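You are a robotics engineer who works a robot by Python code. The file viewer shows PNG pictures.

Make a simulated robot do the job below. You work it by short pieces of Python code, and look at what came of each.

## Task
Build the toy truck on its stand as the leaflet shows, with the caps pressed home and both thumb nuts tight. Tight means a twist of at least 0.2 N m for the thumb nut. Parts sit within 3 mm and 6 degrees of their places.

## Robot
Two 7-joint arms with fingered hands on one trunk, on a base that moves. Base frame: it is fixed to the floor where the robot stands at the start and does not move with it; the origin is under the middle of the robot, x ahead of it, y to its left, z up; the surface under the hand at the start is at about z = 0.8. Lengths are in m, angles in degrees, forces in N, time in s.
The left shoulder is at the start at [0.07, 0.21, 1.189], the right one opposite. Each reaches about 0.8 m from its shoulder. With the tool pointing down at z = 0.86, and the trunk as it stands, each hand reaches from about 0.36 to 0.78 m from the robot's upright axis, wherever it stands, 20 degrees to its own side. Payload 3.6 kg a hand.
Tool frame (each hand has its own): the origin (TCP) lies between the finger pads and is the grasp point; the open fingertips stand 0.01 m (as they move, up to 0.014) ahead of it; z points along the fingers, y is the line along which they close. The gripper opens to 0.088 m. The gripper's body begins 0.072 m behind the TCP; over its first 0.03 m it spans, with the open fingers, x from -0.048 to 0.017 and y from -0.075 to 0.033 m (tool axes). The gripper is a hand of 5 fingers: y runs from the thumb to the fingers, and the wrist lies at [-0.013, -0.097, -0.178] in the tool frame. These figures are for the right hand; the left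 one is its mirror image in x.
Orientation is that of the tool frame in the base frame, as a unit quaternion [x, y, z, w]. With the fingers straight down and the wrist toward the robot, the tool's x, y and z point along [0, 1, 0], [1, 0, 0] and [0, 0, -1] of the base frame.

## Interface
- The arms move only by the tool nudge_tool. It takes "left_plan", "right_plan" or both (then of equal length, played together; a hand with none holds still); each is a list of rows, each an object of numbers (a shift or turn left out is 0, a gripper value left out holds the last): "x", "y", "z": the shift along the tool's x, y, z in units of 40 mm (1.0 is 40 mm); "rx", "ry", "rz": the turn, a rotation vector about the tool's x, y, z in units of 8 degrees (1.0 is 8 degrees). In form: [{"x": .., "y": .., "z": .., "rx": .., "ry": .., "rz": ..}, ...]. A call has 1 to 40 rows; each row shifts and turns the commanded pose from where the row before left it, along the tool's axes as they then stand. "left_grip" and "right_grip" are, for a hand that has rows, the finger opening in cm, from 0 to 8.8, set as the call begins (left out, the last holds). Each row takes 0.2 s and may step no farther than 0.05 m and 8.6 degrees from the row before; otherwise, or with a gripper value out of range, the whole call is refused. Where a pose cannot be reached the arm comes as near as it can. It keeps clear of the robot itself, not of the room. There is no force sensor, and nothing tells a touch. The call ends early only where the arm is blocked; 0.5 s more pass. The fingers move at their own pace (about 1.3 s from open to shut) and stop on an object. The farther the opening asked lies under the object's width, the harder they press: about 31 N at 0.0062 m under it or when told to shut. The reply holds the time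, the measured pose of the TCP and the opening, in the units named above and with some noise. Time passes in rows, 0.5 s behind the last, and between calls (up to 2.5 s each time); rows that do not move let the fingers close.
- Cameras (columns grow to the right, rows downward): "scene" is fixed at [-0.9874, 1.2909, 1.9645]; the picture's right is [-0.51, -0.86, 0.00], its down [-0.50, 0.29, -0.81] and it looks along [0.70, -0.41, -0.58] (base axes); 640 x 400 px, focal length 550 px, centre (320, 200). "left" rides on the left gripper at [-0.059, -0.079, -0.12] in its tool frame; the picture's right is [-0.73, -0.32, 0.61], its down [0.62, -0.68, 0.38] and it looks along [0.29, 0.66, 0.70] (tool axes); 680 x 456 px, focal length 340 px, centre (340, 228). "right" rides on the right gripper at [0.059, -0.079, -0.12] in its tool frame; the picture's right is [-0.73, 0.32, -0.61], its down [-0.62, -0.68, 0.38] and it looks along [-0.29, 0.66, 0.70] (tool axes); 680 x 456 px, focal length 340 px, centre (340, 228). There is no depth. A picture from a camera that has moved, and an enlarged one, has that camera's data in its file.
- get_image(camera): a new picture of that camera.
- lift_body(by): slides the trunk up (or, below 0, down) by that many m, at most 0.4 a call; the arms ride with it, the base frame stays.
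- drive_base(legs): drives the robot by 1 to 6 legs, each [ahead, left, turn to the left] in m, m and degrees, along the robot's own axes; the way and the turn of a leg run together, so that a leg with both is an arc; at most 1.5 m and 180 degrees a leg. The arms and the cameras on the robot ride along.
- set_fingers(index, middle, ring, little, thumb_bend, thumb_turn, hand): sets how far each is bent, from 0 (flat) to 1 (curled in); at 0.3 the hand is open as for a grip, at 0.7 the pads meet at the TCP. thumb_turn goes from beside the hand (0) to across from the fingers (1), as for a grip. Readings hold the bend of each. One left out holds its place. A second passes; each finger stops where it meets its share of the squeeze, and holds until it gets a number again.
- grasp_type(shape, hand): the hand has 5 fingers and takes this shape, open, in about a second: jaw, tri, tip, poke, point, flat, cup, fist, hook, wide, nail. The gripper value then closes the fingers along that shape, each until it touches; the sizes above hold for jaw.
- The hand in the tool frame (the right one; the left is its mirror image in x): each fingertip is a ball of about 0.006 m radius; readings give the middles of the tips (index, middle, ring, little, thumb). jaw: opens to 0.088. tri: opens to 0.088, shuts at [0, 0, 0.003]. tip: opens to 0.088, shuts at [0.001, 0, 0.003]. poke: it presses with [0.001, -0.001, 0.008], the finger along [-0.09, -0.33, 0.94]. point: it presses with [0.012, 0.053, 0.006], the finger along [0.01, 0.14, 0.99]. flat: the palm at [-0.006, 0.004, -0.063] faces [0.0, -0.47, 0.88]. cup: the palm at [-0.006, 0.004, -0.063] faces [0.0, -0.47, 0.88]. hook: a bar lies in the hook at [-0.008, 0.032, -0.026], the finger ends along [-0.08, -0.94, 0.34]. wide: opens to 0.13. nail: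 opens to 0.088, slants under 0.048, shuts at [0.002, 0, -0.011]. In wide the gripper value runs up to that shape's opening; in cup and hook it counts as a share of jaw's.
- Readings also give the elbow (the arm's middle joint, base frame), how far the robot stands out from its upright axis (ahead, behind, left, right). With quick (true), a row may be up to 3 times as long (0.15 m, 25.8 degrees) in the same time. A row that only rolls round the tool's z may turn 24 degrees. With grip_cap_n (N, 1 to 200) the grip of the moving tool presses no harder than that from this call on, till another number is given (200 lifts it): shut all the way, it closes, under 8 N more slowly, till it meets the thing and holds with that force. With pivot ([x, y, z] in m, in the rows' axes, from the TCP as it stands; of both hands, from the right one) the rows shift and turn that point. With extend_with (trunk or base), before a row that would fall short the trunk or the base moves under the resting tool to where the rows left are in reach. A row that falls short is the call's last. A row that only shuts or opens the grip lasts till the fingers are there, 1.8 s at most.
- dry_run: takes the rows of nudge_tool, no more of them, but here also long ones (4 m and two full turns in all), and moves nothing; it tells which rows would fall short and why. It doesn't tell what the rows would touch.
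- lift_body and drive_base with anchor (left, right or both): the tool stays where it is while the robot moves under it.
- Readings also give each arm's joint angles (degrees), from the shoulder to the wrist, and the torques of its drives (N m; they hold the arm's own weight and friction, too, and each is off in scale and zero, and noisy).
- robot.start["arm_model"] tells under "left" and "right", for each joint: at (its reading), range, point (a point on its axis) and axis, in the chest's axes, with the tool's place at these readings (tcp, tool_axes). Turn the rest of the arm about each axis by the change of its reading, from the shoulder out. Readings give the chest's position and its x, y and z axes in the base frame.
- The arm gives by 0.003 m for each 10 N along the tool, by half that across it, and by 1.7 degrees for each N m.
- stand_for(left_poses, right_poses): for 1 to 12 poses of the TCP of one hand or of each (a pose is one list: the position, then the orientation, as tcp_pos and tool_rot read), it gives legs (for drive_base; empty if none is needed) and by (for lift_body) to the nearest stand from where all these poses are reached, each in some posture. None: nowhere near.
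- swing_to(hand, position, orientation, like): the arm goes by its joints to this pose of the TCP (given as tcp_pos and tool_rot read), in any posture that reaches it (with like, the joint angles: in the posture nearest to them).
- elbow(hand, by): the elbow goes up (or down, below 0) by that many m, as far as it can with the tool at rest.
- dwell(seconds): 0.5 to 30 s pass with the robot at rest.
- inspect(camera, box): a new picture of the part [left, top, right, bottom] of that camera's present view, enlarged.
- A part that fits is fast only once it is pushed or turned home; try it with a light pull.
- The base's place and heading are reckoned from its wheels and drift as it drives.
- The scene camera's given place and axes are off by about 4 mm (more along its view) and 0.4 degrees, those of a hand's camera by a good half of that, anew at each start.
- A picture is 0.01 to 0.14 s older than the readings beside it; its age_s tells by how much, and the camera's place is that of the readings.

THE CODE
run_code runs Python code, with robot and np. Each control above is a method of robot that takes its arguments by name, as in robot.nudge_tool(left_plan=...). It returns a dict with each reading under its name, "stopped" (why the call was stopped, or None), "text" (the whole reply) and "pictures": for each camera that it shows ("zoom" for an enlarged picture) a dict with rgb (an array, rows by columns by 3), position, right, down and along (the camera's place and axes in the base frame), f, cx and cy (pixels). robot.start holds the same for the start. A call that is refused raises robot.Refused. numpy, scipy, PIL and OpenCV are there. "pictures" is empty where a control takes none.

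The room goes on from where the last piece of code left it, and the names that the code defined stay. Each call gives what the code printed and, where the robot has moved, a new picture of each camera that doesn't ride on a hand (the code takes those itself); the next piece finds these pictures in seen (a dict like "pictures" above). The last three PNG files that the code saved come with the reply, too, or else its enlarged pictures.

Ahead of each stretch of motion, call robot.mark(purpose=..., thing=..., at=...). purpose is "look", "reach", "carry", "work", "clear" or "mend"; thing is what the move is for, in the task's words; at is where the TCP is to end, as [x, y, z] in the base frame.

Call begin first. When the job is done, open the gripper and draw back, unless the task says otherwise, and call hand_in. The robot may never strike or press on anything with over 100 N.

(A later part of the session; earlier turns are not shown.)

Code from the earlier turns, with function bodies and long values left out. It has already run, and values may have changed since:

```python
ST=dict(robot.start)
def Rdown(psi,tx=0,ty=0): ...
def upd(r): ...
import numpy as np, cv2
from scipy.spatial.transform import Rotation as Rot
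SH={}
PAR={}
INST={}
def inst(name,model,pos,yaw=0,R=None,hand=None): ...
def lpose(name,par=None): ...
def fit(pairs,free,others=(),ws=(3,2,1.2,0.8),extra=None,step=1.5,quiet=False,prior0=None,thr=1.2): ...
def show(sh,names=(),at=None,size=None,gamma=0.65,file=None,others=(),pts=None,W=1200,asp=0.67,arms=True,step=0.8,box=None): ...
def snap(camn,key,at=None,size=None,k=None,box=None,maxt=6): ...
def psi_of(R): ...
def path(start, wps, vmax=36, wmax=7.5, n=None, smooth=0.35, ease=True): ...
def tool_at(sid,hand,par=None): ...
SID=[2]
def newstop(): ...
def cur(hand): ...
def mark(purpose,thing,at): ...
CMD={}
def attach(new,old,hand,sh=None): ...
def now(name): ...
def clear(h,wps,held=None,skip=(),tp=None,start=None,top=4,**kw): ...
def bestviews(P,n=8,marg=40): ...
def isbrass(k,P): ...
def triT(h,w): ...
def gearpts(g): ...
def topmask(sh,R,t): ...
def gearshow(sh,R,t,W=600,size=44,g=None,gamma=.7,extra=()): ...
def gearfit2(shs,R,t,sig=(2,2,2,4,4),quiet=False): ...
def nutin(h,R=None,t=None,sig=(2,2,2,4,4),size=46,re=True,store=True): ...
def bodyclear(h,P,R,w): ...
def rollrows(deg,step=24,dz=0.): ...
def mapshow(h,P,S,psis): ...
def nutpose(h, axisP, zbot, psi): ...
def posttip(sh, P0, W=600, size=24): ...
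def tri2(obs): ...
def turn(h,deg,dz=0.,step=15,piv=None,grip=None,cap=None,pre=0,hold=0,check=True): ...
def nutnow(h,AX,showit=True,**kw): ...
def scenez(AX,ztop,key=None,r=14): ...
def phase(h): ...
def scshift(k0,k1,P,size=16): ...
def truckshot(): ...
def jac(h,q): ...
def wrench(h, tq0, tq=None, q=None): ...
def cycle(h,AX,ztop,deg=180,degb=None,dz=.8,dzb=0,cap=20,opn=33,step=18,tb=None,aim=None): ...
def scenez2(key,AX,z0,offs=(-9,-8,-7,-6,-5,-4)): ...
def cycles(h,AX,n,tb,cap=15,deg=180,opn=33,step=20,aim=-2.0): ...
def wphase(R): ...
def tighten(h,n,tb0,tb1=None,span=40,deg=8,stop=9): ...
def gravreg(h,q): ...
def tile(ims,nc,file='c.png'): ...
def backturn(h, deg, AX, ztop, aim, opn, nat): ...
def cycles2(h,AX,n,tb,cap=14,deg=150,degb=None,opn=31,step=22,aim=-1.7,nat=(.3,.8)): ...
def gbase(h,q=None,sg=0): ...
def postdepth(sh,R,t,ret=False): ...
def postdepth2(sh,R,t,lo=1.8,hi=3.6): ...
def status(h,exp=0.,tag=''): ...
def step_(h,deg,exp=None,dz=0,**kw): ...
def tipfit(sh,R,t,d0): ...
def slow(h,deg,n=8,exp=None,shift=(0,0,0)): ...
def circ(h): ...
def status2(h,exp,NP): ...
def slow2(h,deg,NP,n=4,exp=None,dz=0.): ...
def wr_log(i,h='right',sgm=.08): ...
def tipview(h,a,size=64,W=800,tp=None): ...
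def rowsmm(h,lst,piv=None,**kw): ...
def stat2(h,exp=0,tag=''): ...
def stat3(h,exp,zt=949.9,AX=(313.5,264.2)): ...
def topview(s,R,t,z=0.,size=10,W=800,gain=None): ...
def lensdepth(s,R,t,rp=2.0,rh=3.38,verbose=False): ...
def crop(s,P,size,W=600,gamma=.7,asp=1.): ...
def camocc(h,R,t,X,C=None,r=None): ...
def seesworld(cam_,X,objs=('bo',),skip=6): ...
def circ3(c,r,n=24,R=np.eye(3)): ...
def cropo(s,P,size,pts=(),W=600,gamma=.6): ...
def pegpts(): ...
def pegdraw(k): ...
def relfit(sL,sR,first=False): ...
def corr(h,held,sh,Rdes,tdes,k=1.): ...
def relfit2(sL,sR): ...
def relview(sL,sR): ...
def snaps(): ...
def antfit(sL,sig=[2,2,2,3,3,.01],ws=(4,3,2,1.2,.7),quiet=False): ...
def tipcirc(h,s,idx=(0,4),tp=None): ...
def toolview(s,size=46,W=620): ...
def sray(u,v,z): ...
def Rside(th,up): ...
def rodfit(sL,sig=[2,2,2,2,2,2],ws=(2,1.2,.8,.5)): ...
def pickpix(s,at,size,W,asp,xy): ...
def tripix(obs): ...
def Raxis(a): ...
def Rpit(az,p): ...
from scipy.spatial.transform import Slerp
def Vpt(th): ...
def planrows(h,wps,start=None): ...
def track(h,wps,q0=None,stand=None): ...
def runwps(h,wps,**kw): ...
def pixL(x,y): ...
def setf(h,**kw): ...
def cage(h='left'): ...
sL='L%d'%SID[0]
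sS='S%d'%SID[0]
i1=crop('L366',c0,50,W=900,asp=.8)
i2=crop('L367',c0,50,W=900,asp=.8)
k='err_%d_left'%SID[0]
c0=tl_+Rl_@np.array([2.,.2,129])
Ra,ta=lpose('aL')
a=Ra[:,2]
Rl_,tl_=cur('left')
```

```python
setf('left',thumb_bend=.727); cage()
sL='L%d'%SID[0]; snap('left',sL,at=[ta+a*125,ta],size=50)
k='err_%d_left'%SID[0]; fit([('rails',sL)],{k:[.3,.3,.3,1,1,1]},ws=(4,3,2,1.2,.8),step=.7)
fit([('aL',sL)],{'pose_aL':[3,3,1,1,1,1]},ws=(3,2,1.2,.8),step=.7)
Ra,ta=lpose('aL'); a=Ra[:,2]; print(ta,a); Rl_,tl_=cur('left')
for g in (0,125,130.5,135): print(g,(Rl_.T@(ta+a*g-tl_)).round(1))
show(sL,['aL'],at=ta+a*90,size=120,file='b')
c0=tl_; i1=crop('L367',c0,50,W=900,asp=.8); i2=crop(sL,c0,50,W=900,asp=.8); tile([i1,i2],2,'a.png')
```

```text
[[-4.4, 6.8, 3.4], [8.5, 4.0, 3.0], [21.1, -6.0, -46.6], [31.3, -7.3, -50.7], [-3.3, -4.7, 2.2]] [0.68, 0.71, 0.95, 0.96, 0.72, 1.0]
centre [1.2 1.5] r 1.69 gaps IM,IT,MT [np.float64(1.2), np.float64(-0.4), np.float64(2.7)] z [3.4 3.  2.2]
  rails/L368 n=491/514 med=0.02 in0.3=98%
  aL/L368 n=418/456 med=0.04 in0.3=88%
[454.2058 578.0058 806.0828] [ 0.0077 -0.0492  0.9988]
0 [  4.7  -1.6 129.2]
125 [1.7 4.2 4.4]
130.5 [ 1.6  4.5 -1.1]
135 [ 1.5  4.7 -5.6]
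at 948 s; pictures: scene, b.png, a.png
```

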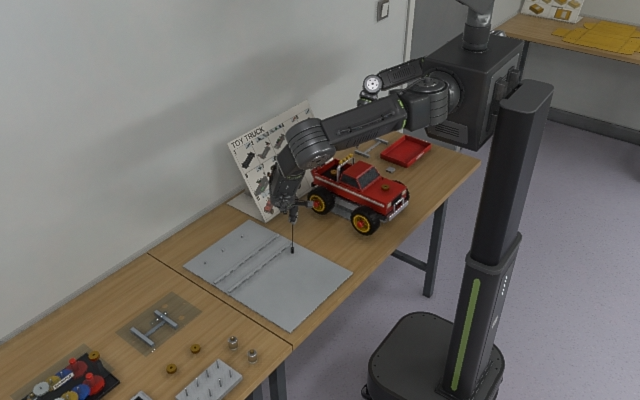

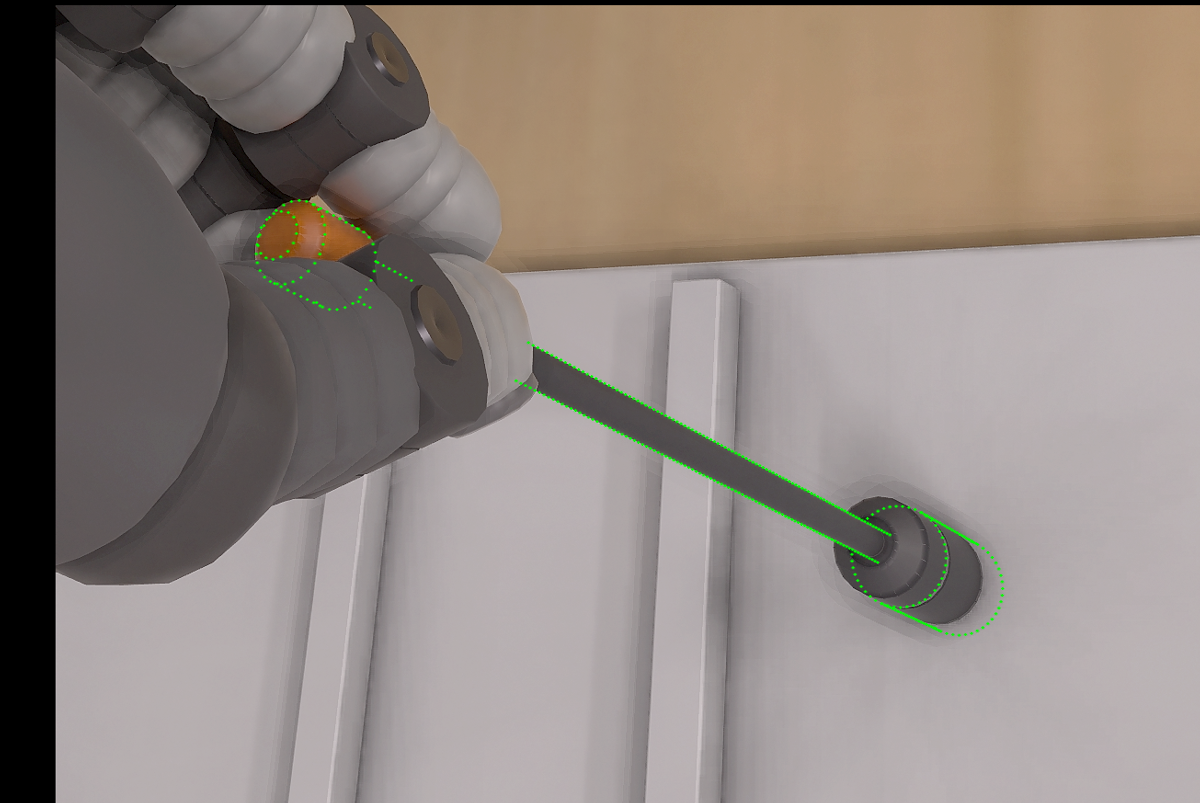

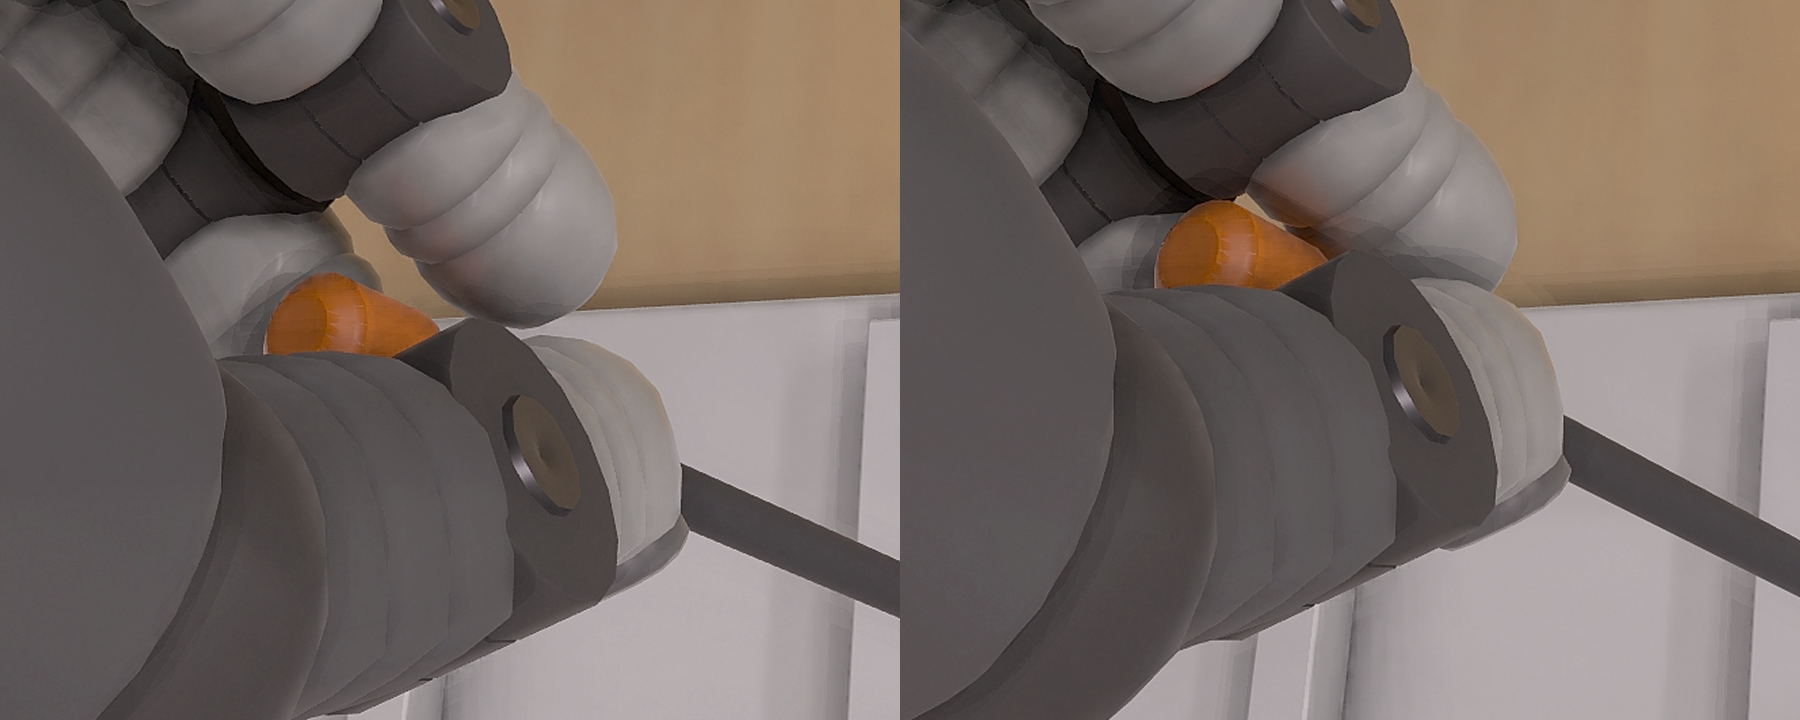

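```python
sS='S%d'%SID[0]; sR='R%d'%SID[0]; snap('scene',sS,at=[[455,575,880]],size=200); snap('right',sR,at=[[455,575,900]],size=200)
tile([crop(sR,(454,575,930),70,W=900),crop(sS,(454,575,930),70,W=900)],2,'a.png')
c0=tl_+Rl_@np.array([5.5,1,126]); inst('aL','ant2',c0,R=Ra)
fit([('aL',sL)],{'pose_aL':[3,3,3,2,2,1]},ws=(3,2,1.2,.8,.5),step=.7)
Ra,ta=lpose('aL'); a=Ra[:,2]; print(ta,a); Rl_,tl_=cur('left')
for g in (0,125,130.5,135): print(g,(Rl_.T@(ta+a*g-tl_)).round(1))
show(sL,['aL'],at=ta+a*90,size=120,file='b')
tile([crop(s_,(454,575,815),40,W=600) for s_ in ('S362','S367',sS)],3,'c.png')
```

```text
aL/L368 n=395/434 med=0.03 in0.3=94%
[455.7449 577.1943 808.6727] [ 0.0235 -0.0557  0.9982]
0 [  5.6  -0.1 126.6]
125 [3.8 7.5 1.9]
130.5 [ 3.7  7.8 -3.6]
135 [ 3.6  8.1 -8.1]
at 948 s; pictures: a.png, b.png, c.png
```

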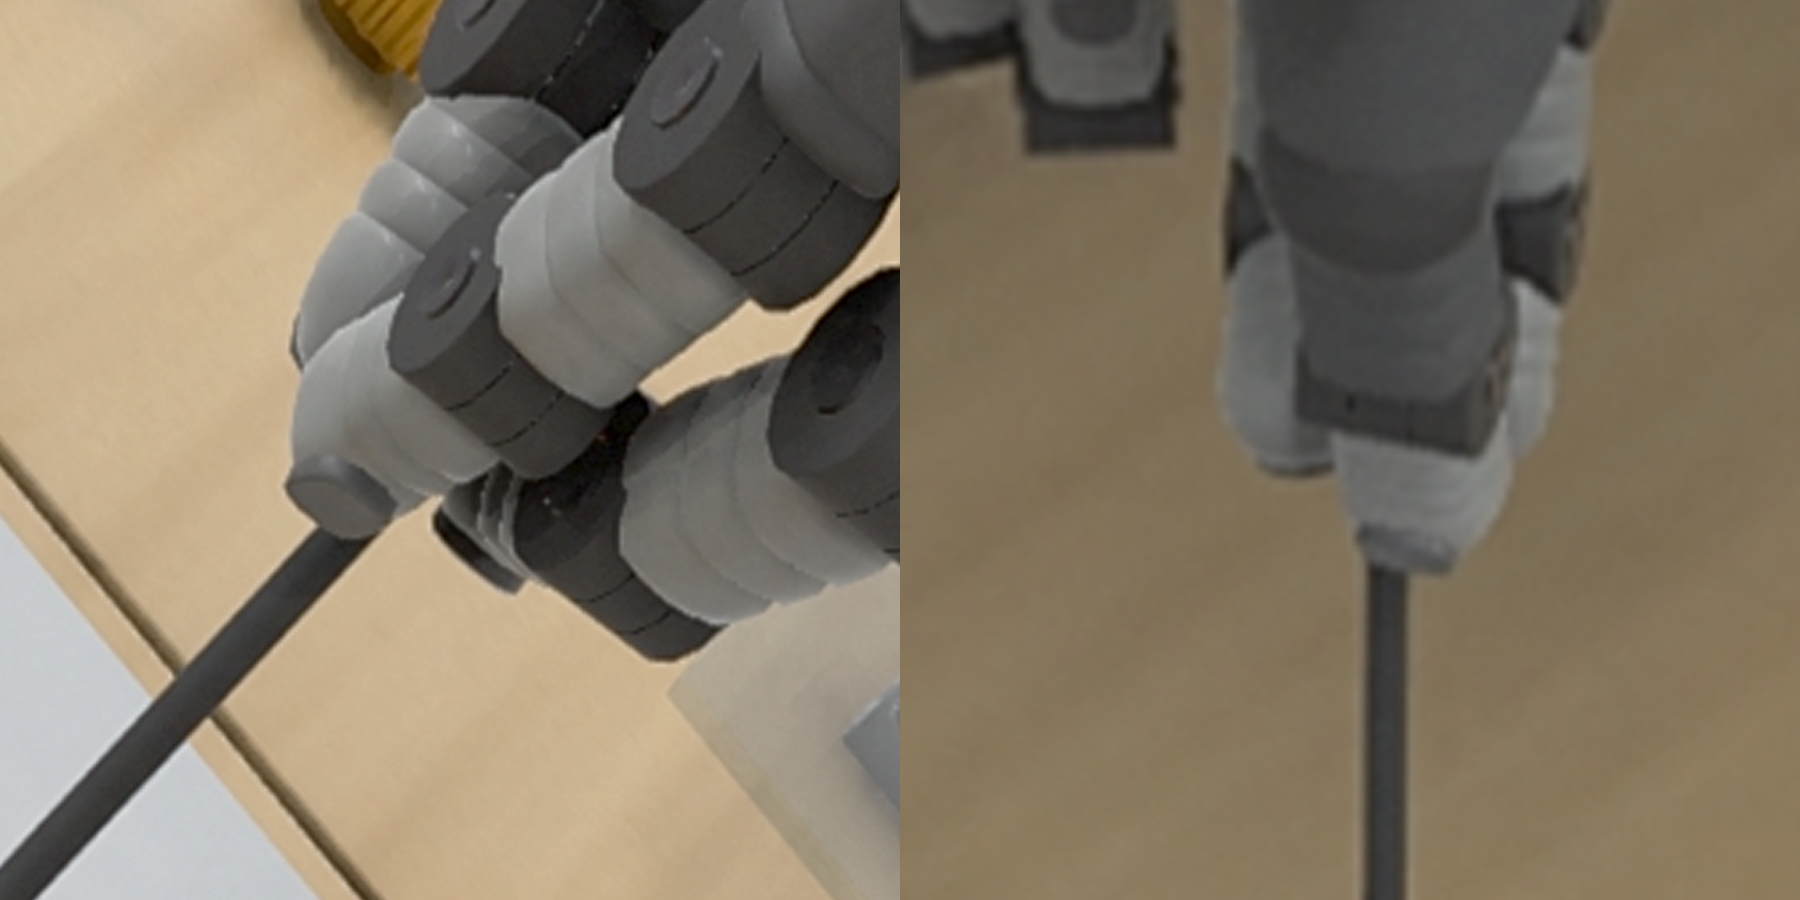

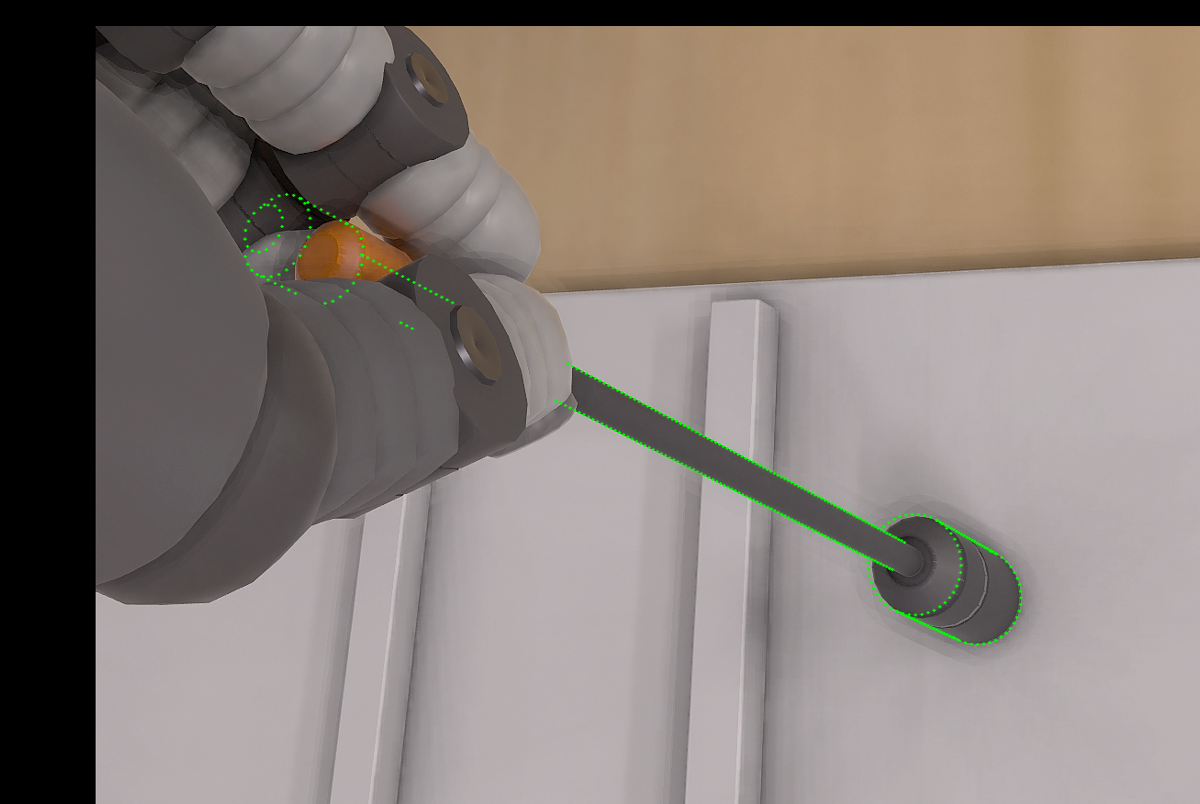

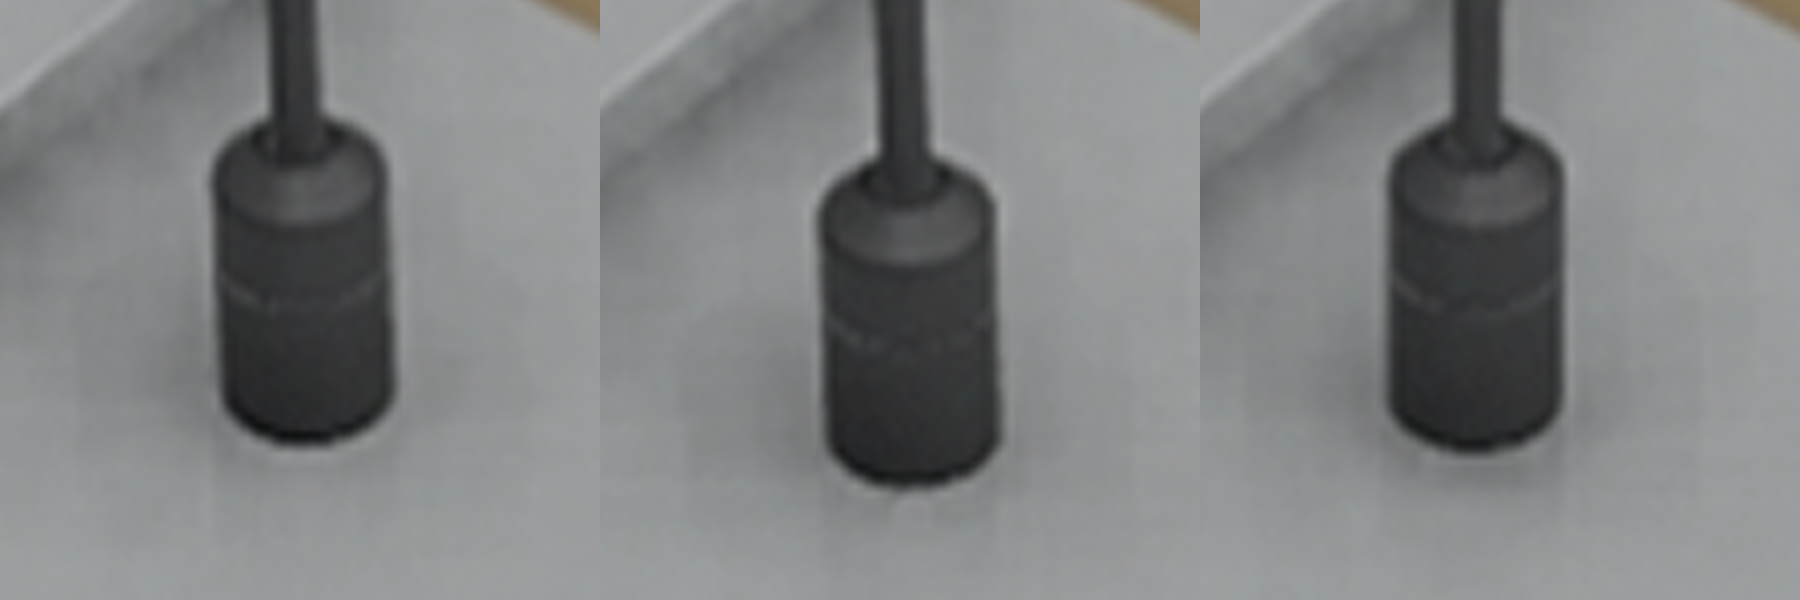

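```python
Rl_,tl_=cur('left')
fT=np.array([5.9,.25,127.7]); cT=np.array([.7,3.6,-7.1]); a=Rl_@(cT-fT); inst('aL','ant2',tl_+Rl_@fT,R=Raxis(a))
attach('aH','aL','left',sL); print(lpose('aH'))
mark('carry','aerial',[354,215,1075])
rowsmm('left',[(0,0,-2,0),(0,0,-3,0),(0,0,-3,0),(0,0,-2,0),(0,0,0,0)])
def hang(sL=None,sig=[1,1,1,2,2,.01],ws=(4,3,2,1.2,.7),sh=True,file='a'):
    sL=sL or 'L%d'%SID[0]
    if sL not in SH:
        Rw,tw=now('aH'); snap('left',sL,at=[tw,tw+Rw[:,2]*135],size=45)
    fit([('aH',sL)],{'pose_aH':sig},ws=ws,step=.7); Rl,tl=lpose('aH'); Rw,tw=now('aH')
    print('tool: cap',(Rl@np.array([0,0,135.])+tl).round(2),'foot',tl.round(2),'| world foot',tw.round(2),'lean',np.degrees(Rw[:2,2]).round(2))
    if sh: show(sL,['aH'],at=tw+Rw[:,2]*90,size=120,file=file)
    return sL
sL=hang(); cage(); print(cur('left')[1])
sS='S%d'%SID[0]; snap('scene',sS,at=[[455,575,880]],size=200); tile([crop(sS,(454,575,880),200,W=900)],1,'b.png')
```

```text
(array([[-0.8229,  0.5669, -0.0385],
       [ 0.5664,  0.8238,  0.0248],
       [ 0.0458, -0.0014, -0.9989]]), array([  5.9 ,   0.25, 127.7 ]))
  aH/L369 n=442/462 med=0.02 in0.3=97%
tool: cap [ 1.02  4.08 -6.65] foot [  4.9   -2.03 128.16] | world foot [454.88 577.2  815.51] lean [ 0.14 -2.94]
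centre [1.4 2.3] r 1.31 gaps IM,IT,MT [np.float64(1.2), np.float64(-0.7), np.float64(1.2)] z [3.4 3.  1.7]
[452.1342 573.1508 943.6814]
at 949 s; pictures: scene, a.png, b.png
```

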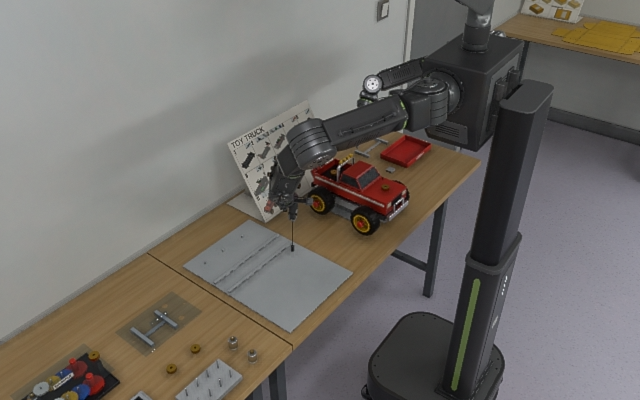

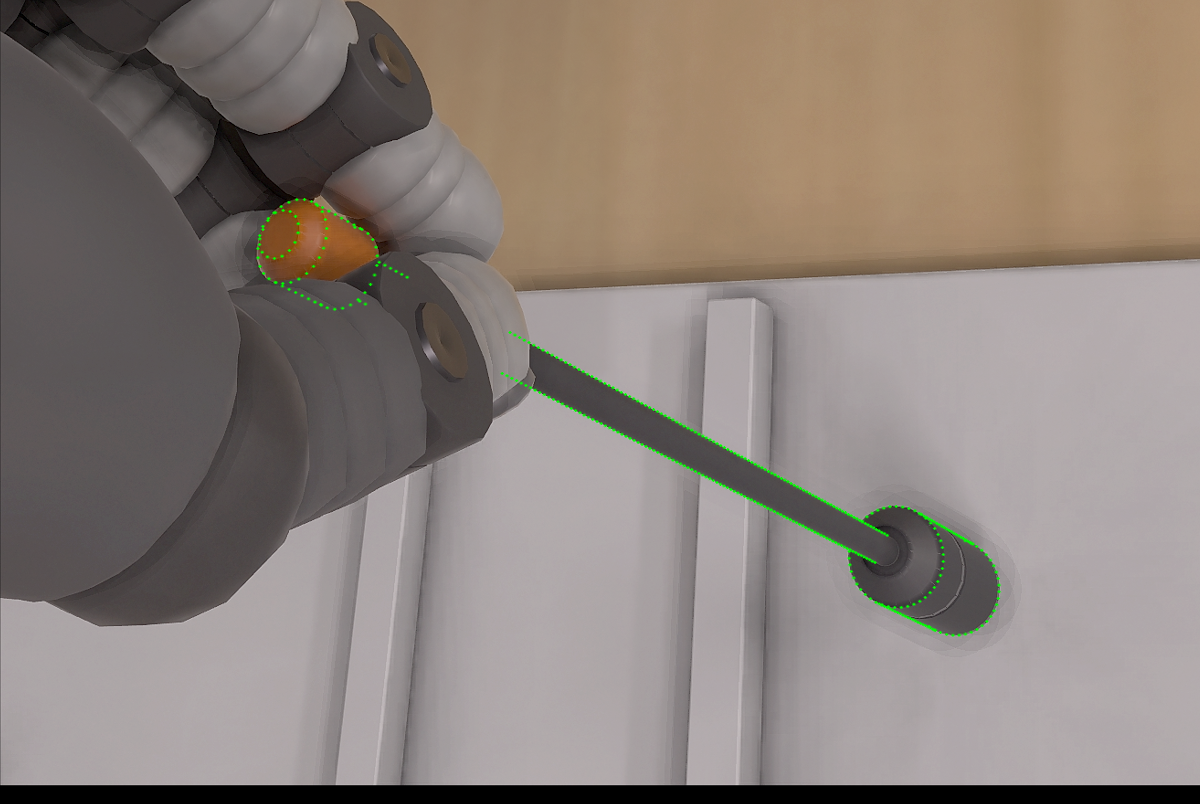

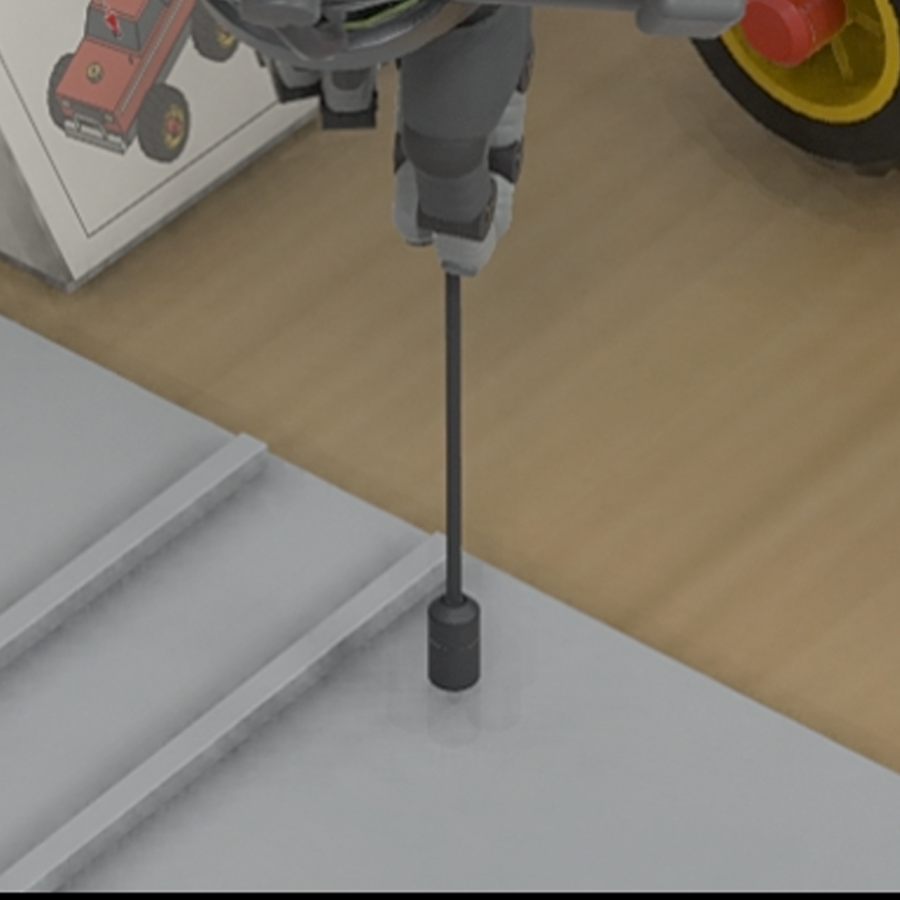

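```python
print(np.round(np.array(ST['left_fingertips'])*1000,1).tolist(),ST['left_bend'])
r=upd(robot.dwell(seconds=2)); newstop(); print(np.round(np.array(ST['left_fingertips'])*1000,1).tolist(),ST['left_bend'])
sL=hang(sh=False); cage()
tile([crop('L369',tool_at(369,'left')[1],40,W=900,asp=.8),crop(sL,cur('left')[1],40,W=900,asp=.8)],2,'a.png')
```

```text
[[-4.4, 6.8, 3.4], [8.5, 4.0, 3.0], [21.1, -6.0, -46.6], [31.3, -7.3, -50.7], [-1.9, -4.2, 1.7]] [0.68, 0.71, 0.95, 0.96, 0.72, 1.0]
[[-4.4, 6.8, 3.4], [8.5, 4.0, 3.0], [21.1, -6.0, -46.6], [31.3, -7.3, -50.7], [-1.9, -4.2, 1.7]] [0.68, 0.71, 0.95, 0.96, 0.72, 1.0]
  aH/L370 n=440/462 med=0.02 in0.3=97%
tool: cap [ 1.02  4.03 -6.72] foot [  4.22  -2.35 128.09] | world foot [454.22 576.97 815.58] lean [ 0.44 -2.86]
centre [1.4 2.3] r 1.31 gaps IM,IT,MT [np.float64(1.2), np.float64(-0.7), np.float64(1.2)] z [3.4 3.  1.7]
at 951 s; pictures: scene, a.png
```

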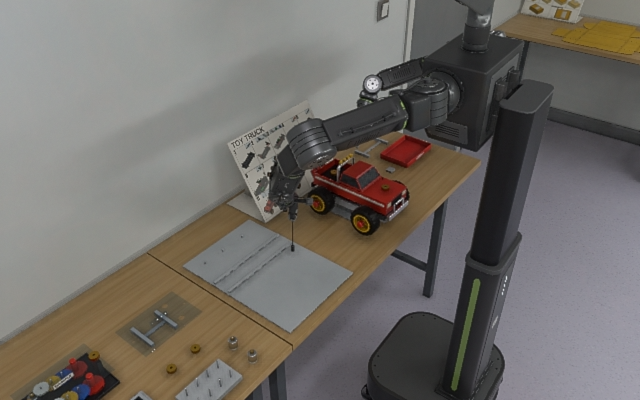

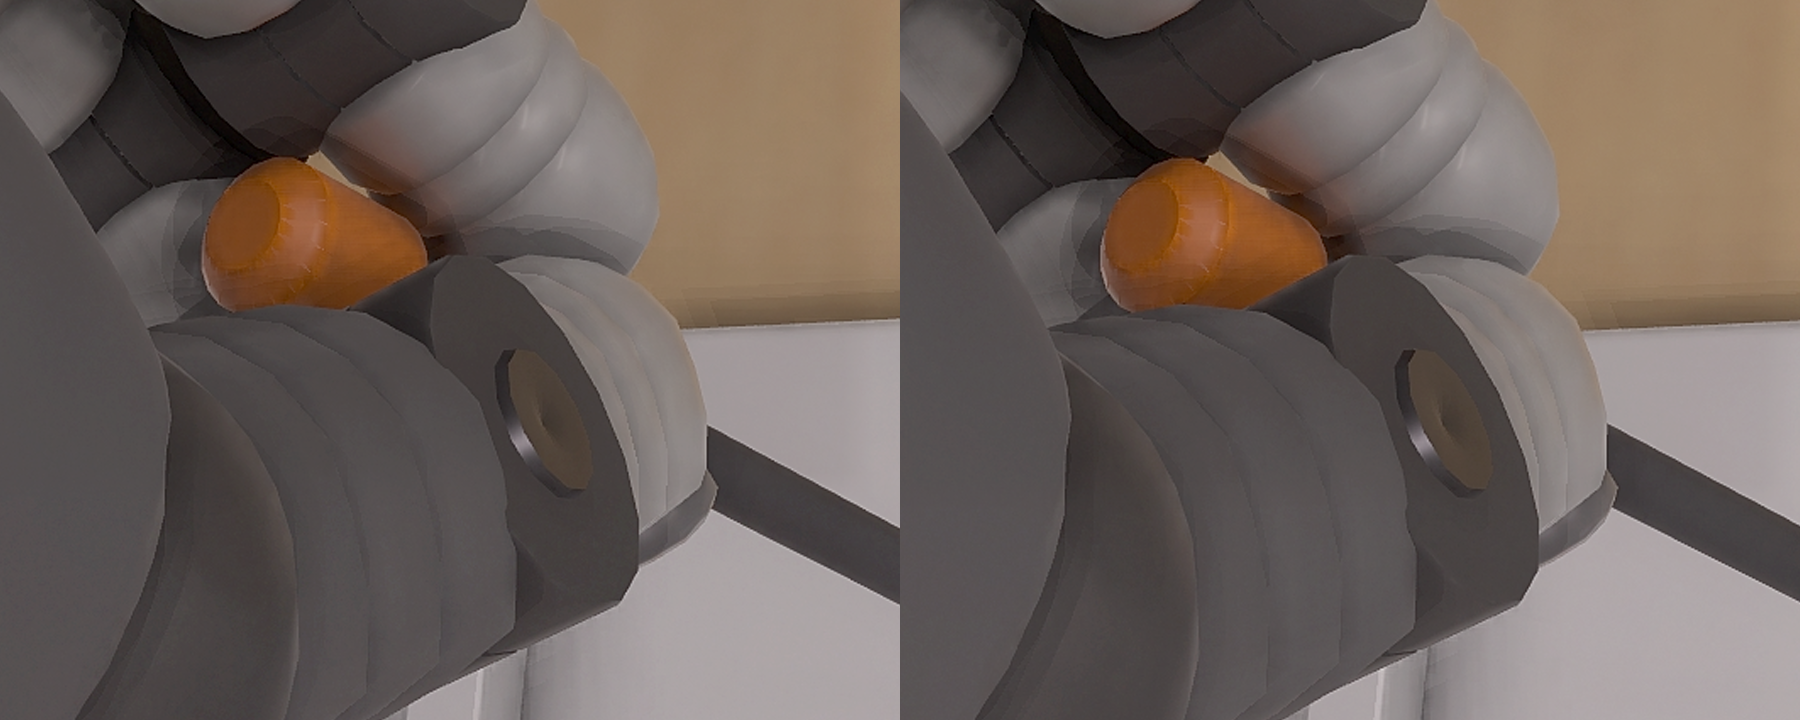

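```python
print(lpose('pa')); Rl,tl=lpose('aH')
Rp=Rdown(-97); Pp=np.array([354.,215.1,955.])-Rp@np.array([3.,-1.,128.1]); print(Pp)
W=[(np.array([440,555,1005.]),Rdown(-60)),(np.array([392,470,1072.]),Rdown(-70)),(np.array([345,345,1094.]),Rdown(-85)),(np.array([341,250,1092.]),Rdown(-95)),(Pp,Rp)]
ps=path(CMD['left'],W,vmax=16); print(len(ps))
WPS=[(t,R) for R,t in ps]
st=np.array([np.linalg.norm(b[0]-a_[0]) for a_,b in zip(WPS[:-1],WPS[1:])]); print(st.round(0))
for o in track('left',WPS)[::3]: print(o)
print(robot.dry_run(left_plan=planrows('left',WPS))['text'][:200])
clear('left',W,held='aH',top=6)
```

```text
(array([[ 1., -0., -0.],
       [-0.,  1., -0.],
       [ 0.,  0.,  1.]]), array([353.7913, 215.0463, 936.6979]))
[ 350.9005  214.4731 1083.1   ]
30
[13. 16. 16. 15. 15. 16. 16. 16. 16. 16. 15. 15. 16. 16. 16. 16. 16. 16. 16. 16. 16. 16. 16. 16. 16. 16. 16. 13.  7.]
([85, 65, -135, 95, 147, -16, -87], 12, 6, 1.35)
([97, 68, -143, 104, 134, -17, -72], 4, 5, 1.38)
([97, 73, -135, 113, 110, -23, -50], 12, 4, 1.38)
([102, 74, -137, 121, 99, -26, -39], 10, 4, 1.39)
([101, 73, -133, 128, 90, -28, -29], 14, 3, 1.39)
([94, 69, -124, 133, 82, -32, -19], 11, 3, 1.38)
([88, 62, -116, 136, 75, -35, -11], 8, 3, 1.37)
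([83, 53, -110, 136, 71, -39, -4], 8, 3, 1.35)
([79, 43, -105, 133, 70, -42, -2], 11, 3, 1.34)
([76, 33, -102, 127, 71, -45, -3], 17, 3, 1.32)
every row is in reach
left fingertips at the last pose, as now bent (base frame): [[0.248, 0.321, 1.08], [0.261, 0.327, 1.082], [0.27, 0.34, 1.131], [0.279, 0.343, 1.135], [0.247, 0.332, 1.083]]
clear: aH-table 13.9 @1/45 ; aH-bo 16.7 @45/45 ; aH-nF 20.4 @40/45 ; aH-rails 28.1 @1/45 ; aH-ch 28.7 @40/45 ; aH-wFL 52.9 @28/45
at 951 s; pictures: scene
```

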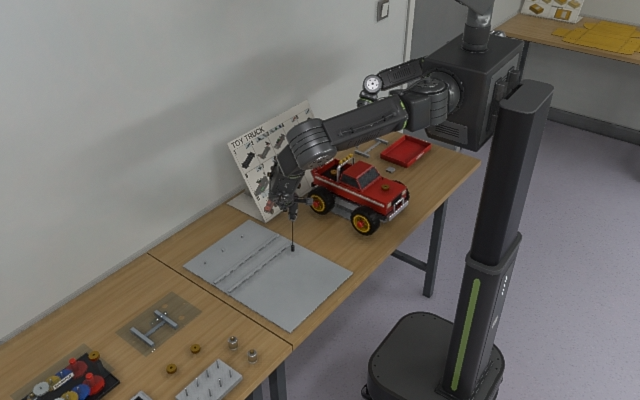

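```python
fine=[CMD['left']]+path(CMD['left'],W,n=300,ease=False)
Ps=np.array([t for R,t in fine]); s=np.r_[0,np.cumsum(np.linalg.norm(np.diff(Ps,axis=0),axis=1))]
n=38; i=np.arange(n); v=np.minimum(1,np.minimum((i+.7)/4,(n-i-.5)/8)); sk=np.cumsum(v)/v.sum()*s[-1]
sl=Slerp(s,Rot.from_matrix([R for R,t in fine])); sk=np.minimum(sk,s[-1])
WPS=[(np.array([np.interp(x,s,Ps[:,j]) for j in range(3)]),sl(x).as_matrix()) for x in sk]; WPS+=[WPS[-1]]*2
print(np.diff(np.r_[0,sk]).round(1),WPS[-1][0])
mark('carry','aerial',Pp)
r=runwps('left',WPS); print(cur('left')[1],psi_of(cur('left')[0]),ST['left_joint angles']); cage()
sL=hang(); sR='R%d'%SID[0]; snap('right',sR,at=[[354,215,940],[354,215,1000]],size=60); tile([crop(sR,(354,215,955),70,W=1000)],1,'b.png')
```

```text
[ 2.4  5.9  9.4 12.8 13.9 13.9 13.9 13.9 13.9 13.9 13.9 13.9 13.9 13.9 13.9 13.9 13.9 13.9 13.9 13.9 13.9 13.9 13.9 13.9 13.9 13.9 13.9 13.9 13.9 13.9 13.  11.3  9.5
  7.8  6.1  4.3  2.6  0.9] [ 350.9005  214.4731 1083.1   ]
[ 351.8017  213.6879 1083.3199] -96.96099799980551 [84.1, 27.1, -110.6, 123.0, 72.0, -36.8, 0.7]
centre [1.4 2.3] r 1.31 gaps IM,IT,MT [np.float64(1.2), np.float64(-0.7), np.float64(1.2)] z [3.4 3.  1.7]
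  aH/L371 n=442/463 med=0.03 in0.3=97%
tool: cap [ 0.86  3.94 -6.79] foot [  5.08  -3.   127.96] | world foot [356.75 216.18 955.34] lean [-1.93 -2.77]
at 960 s; pictures: scene, a.png, b.png
```

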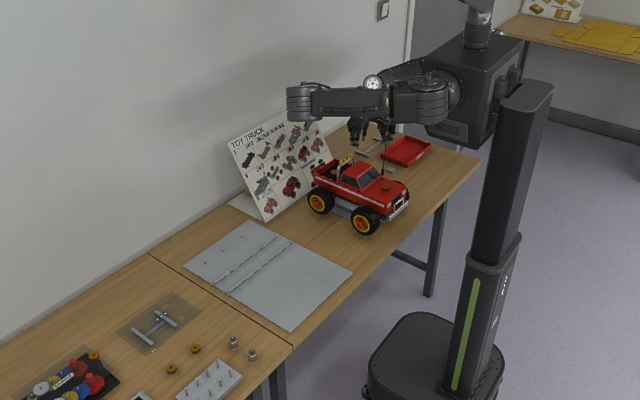

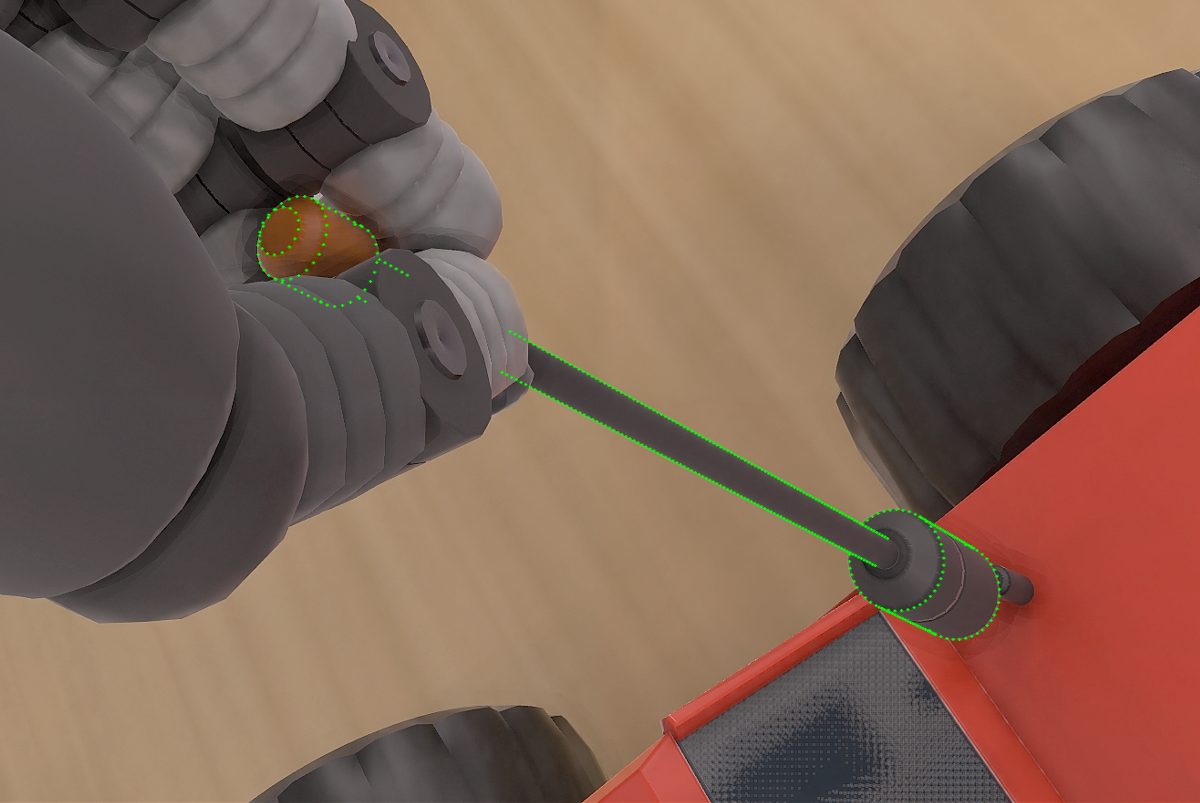

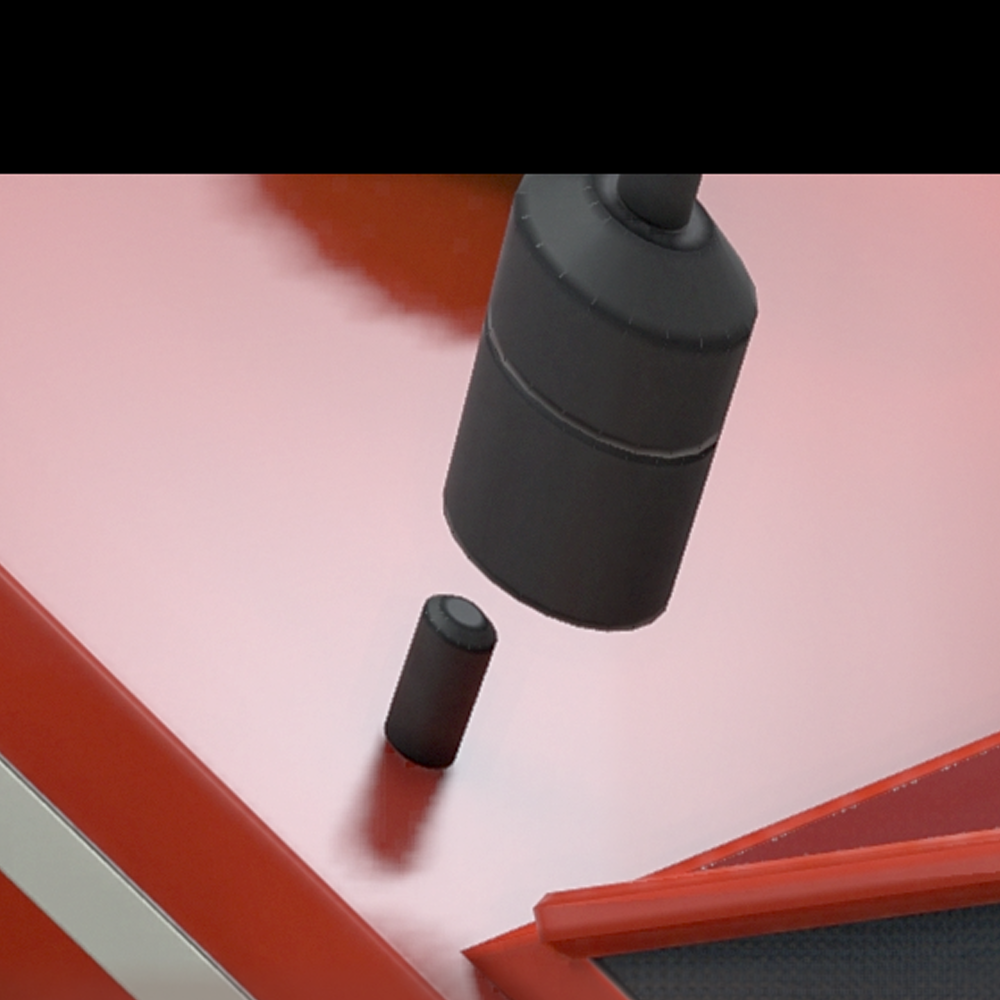

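```python
print(INST['pa'])
def pegrel(sL,sR,dz=None,sh=True,init=None,usepeg=True):
    kL='err_%d_left'%SID[0]; kR='err_%d_right'%SID[0]
    Rw,tw=now('aH')
    if usepeg:
        fit([('pa',sL)],{kL:[.02,.02,.02,1.5,1.5,1.5]},ws=(3,2,1.2,.7),step=.3,others=['aH'],quiet=True)
        fit([('pa',sR)],{kR:[.02,.02,.02,1.5,1.5,1.5]},ws=(3,2,1.2,.7),step=.3,others=['aH'],quiet=True)
    Rw,tw=now('aH'); inst('aL','ant2',tw if init is None else init,R=Rw)
    fit([('aL',sL),('aL',sR)],{'pose_aL':[2,2,2,1,1,1]},ws=(4,3,2,1.2,.7),step=.5)
    Ra,ta=lpose('aL'); print('errs',PAR[kL].round(2),PAR[kR].round(2)); print('foot-peg',(ta-lpose('pa')[1]).round(2),'lean',np.degrees(Ra[:2,2]).round(2),'| by left only',(tw-lpose('pa')[1]).round(2))
    if sh:
        show(sL,['aL','pa'],at=ta+[0,0,0],size=45,file='a',others=['aL']); show(sR,['aL','pa'],at=ta+[0,0,0],size=55,file='b',others=['aL'])
    return Ra,ta
Ra,ta=pegrel(sL,sR)
```

```text
{'model': 'peg1', 'R0': array([[1., 0., 0.],
       [0., 1., 0.],
       [0., 0., 1.]]), 'hand': None}
  aL/L371 n=622/651 med=0.02 in0.3=97%
  aL/R371 n=173/173 med=0.05 in0.3=97%
errs [-0.   -0.   -0.    0.29 -0.36 -0.21] [-0.    0.    0.   -0.21 -0.24 -0.15]
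foot-peg [ 3.3   0.65 18.07] lean [-1.88 -2.84] | by left only [ 3.25  0.77 18.43]
at 960 s; pictures: a.png, b.png
```

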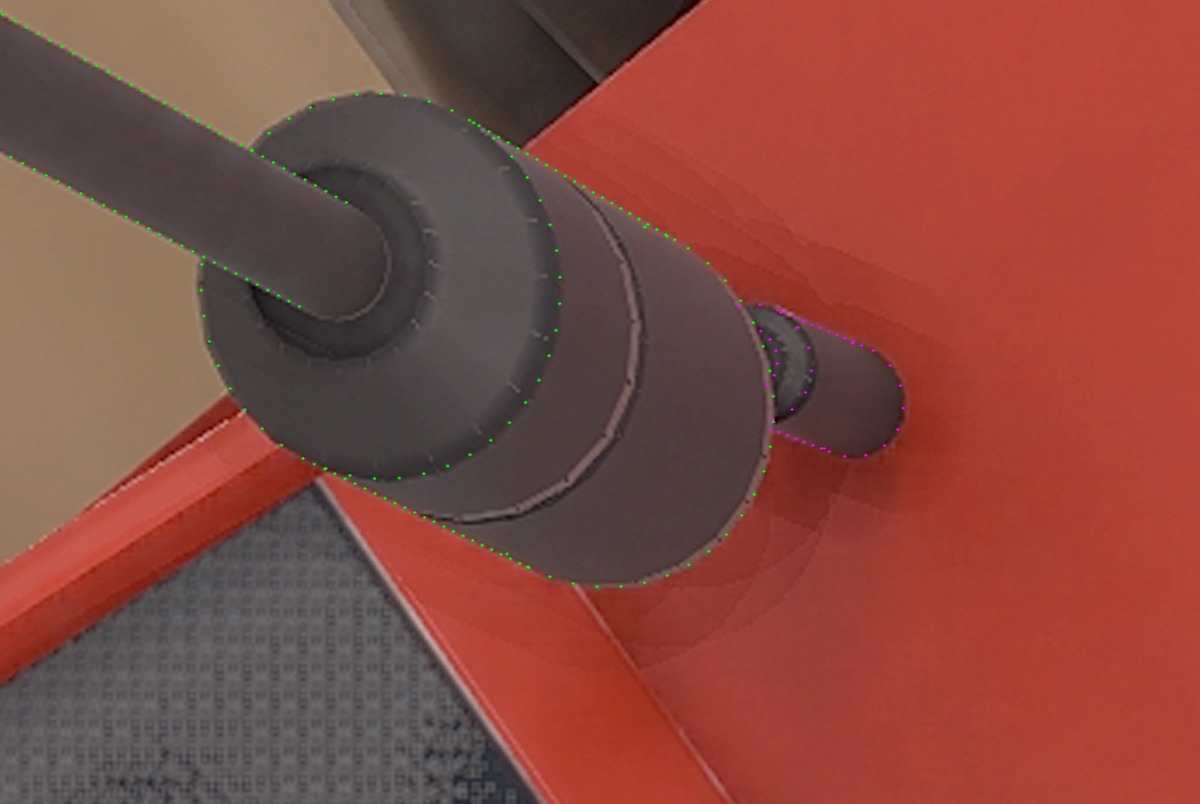

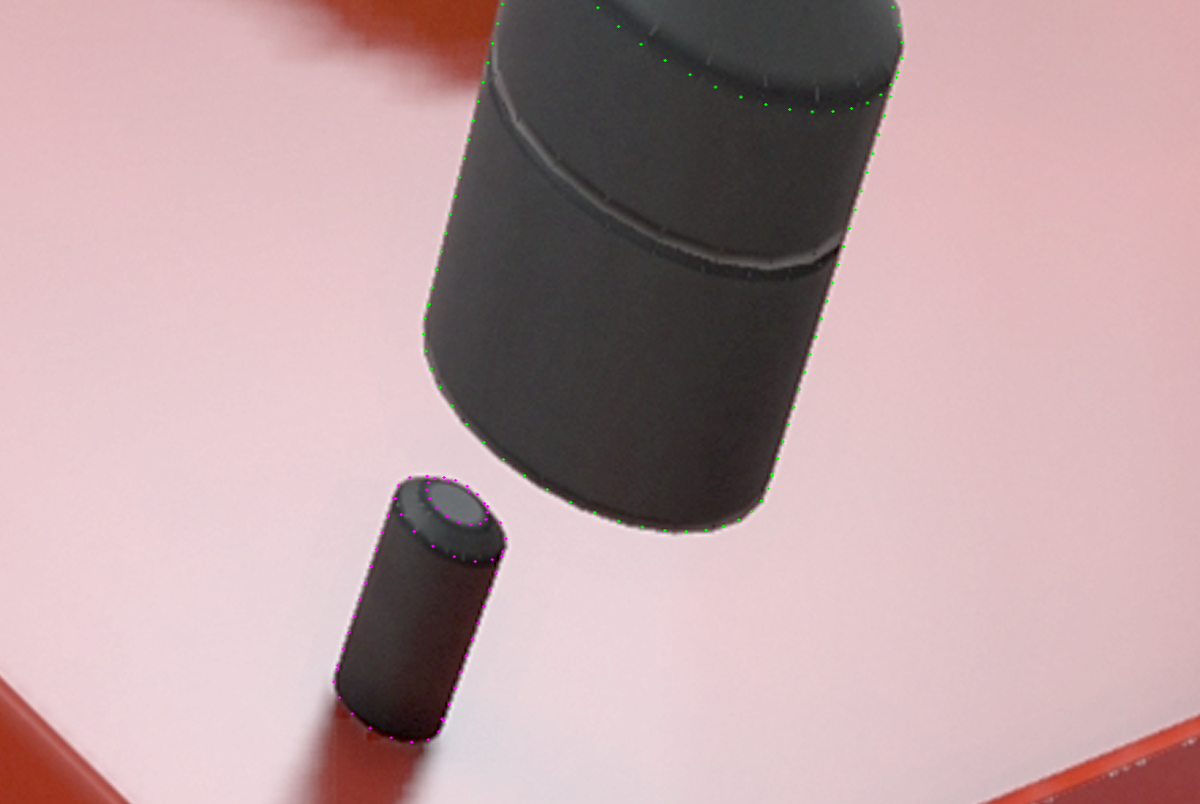

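```python
PEG=lpose('pa')[1]
def toaxis(Ra,ta,h,kt=1.,kr=1.,n=5,settle=1,off=(0,0)):
    a=Ra[:,2]; rv=np.cross(a,[0,0,1.])*kr; d=np.r_[(PEG[:2]+off-ta[:2])*kt,PEG[2]+h-ta[2]]; R0,t0=CMD['left']; w=[]
    for f in (1-np.cos(np.pi*np.arange(1,n+1)/n))/2:
        D=Rot.from_rotvec(rv*f).as_matrix(); w.append((ta+D@(t0-ta)+d*f,D@R0))
    return w+[w[-1]]*settle
def pegshots(usepeg=True,sh=True):
    sL=hang(sh=False); sR='R%d'%SID[0]; snap('right',sR,at=[[354,215,940],[354,215,965]],size=40)
    return sL,sR,*pegrel(sL,sR,usepeg=usepeg,sh=sh)
mark('carry','aerial',PEG+[0,0,140])
r=runwps('left',toaxis(Ra,ta,12.8)); print(cur('left')[1],CMD['left'][1])
sL,sR,Ra,ta=pegshots()
```

```text
[ 352.835   219.8757 1077.8658] [ 351.8014  220.1854 1077.8654]
  aH/L372 n=443/463 med=0.02 in0.3=97%
tool: cap [ 0.8   3.98 -6.8 ] foot [  5.75  -3.9  127.88] | world foot [354.77 216.44 949.86] lean [-0.59 -0.11]
  aL/L372 n=622/651 med=0.03 in0.3=97%
  aL/R372 n=199/199 med=0.11 in0.3=94%
errs [ 0.   -0.    0.    0.48  0.2  -0.02] [-0.   -0.    0.   -0.27 -0.14 -0.32]
foot-peg [ 1.53  1.34 12.51] lean [-0.49 -0.23] | by left only [ 1.46  1.59 13.15]
at 961 s; pictures: scene, a.png, b.png
```

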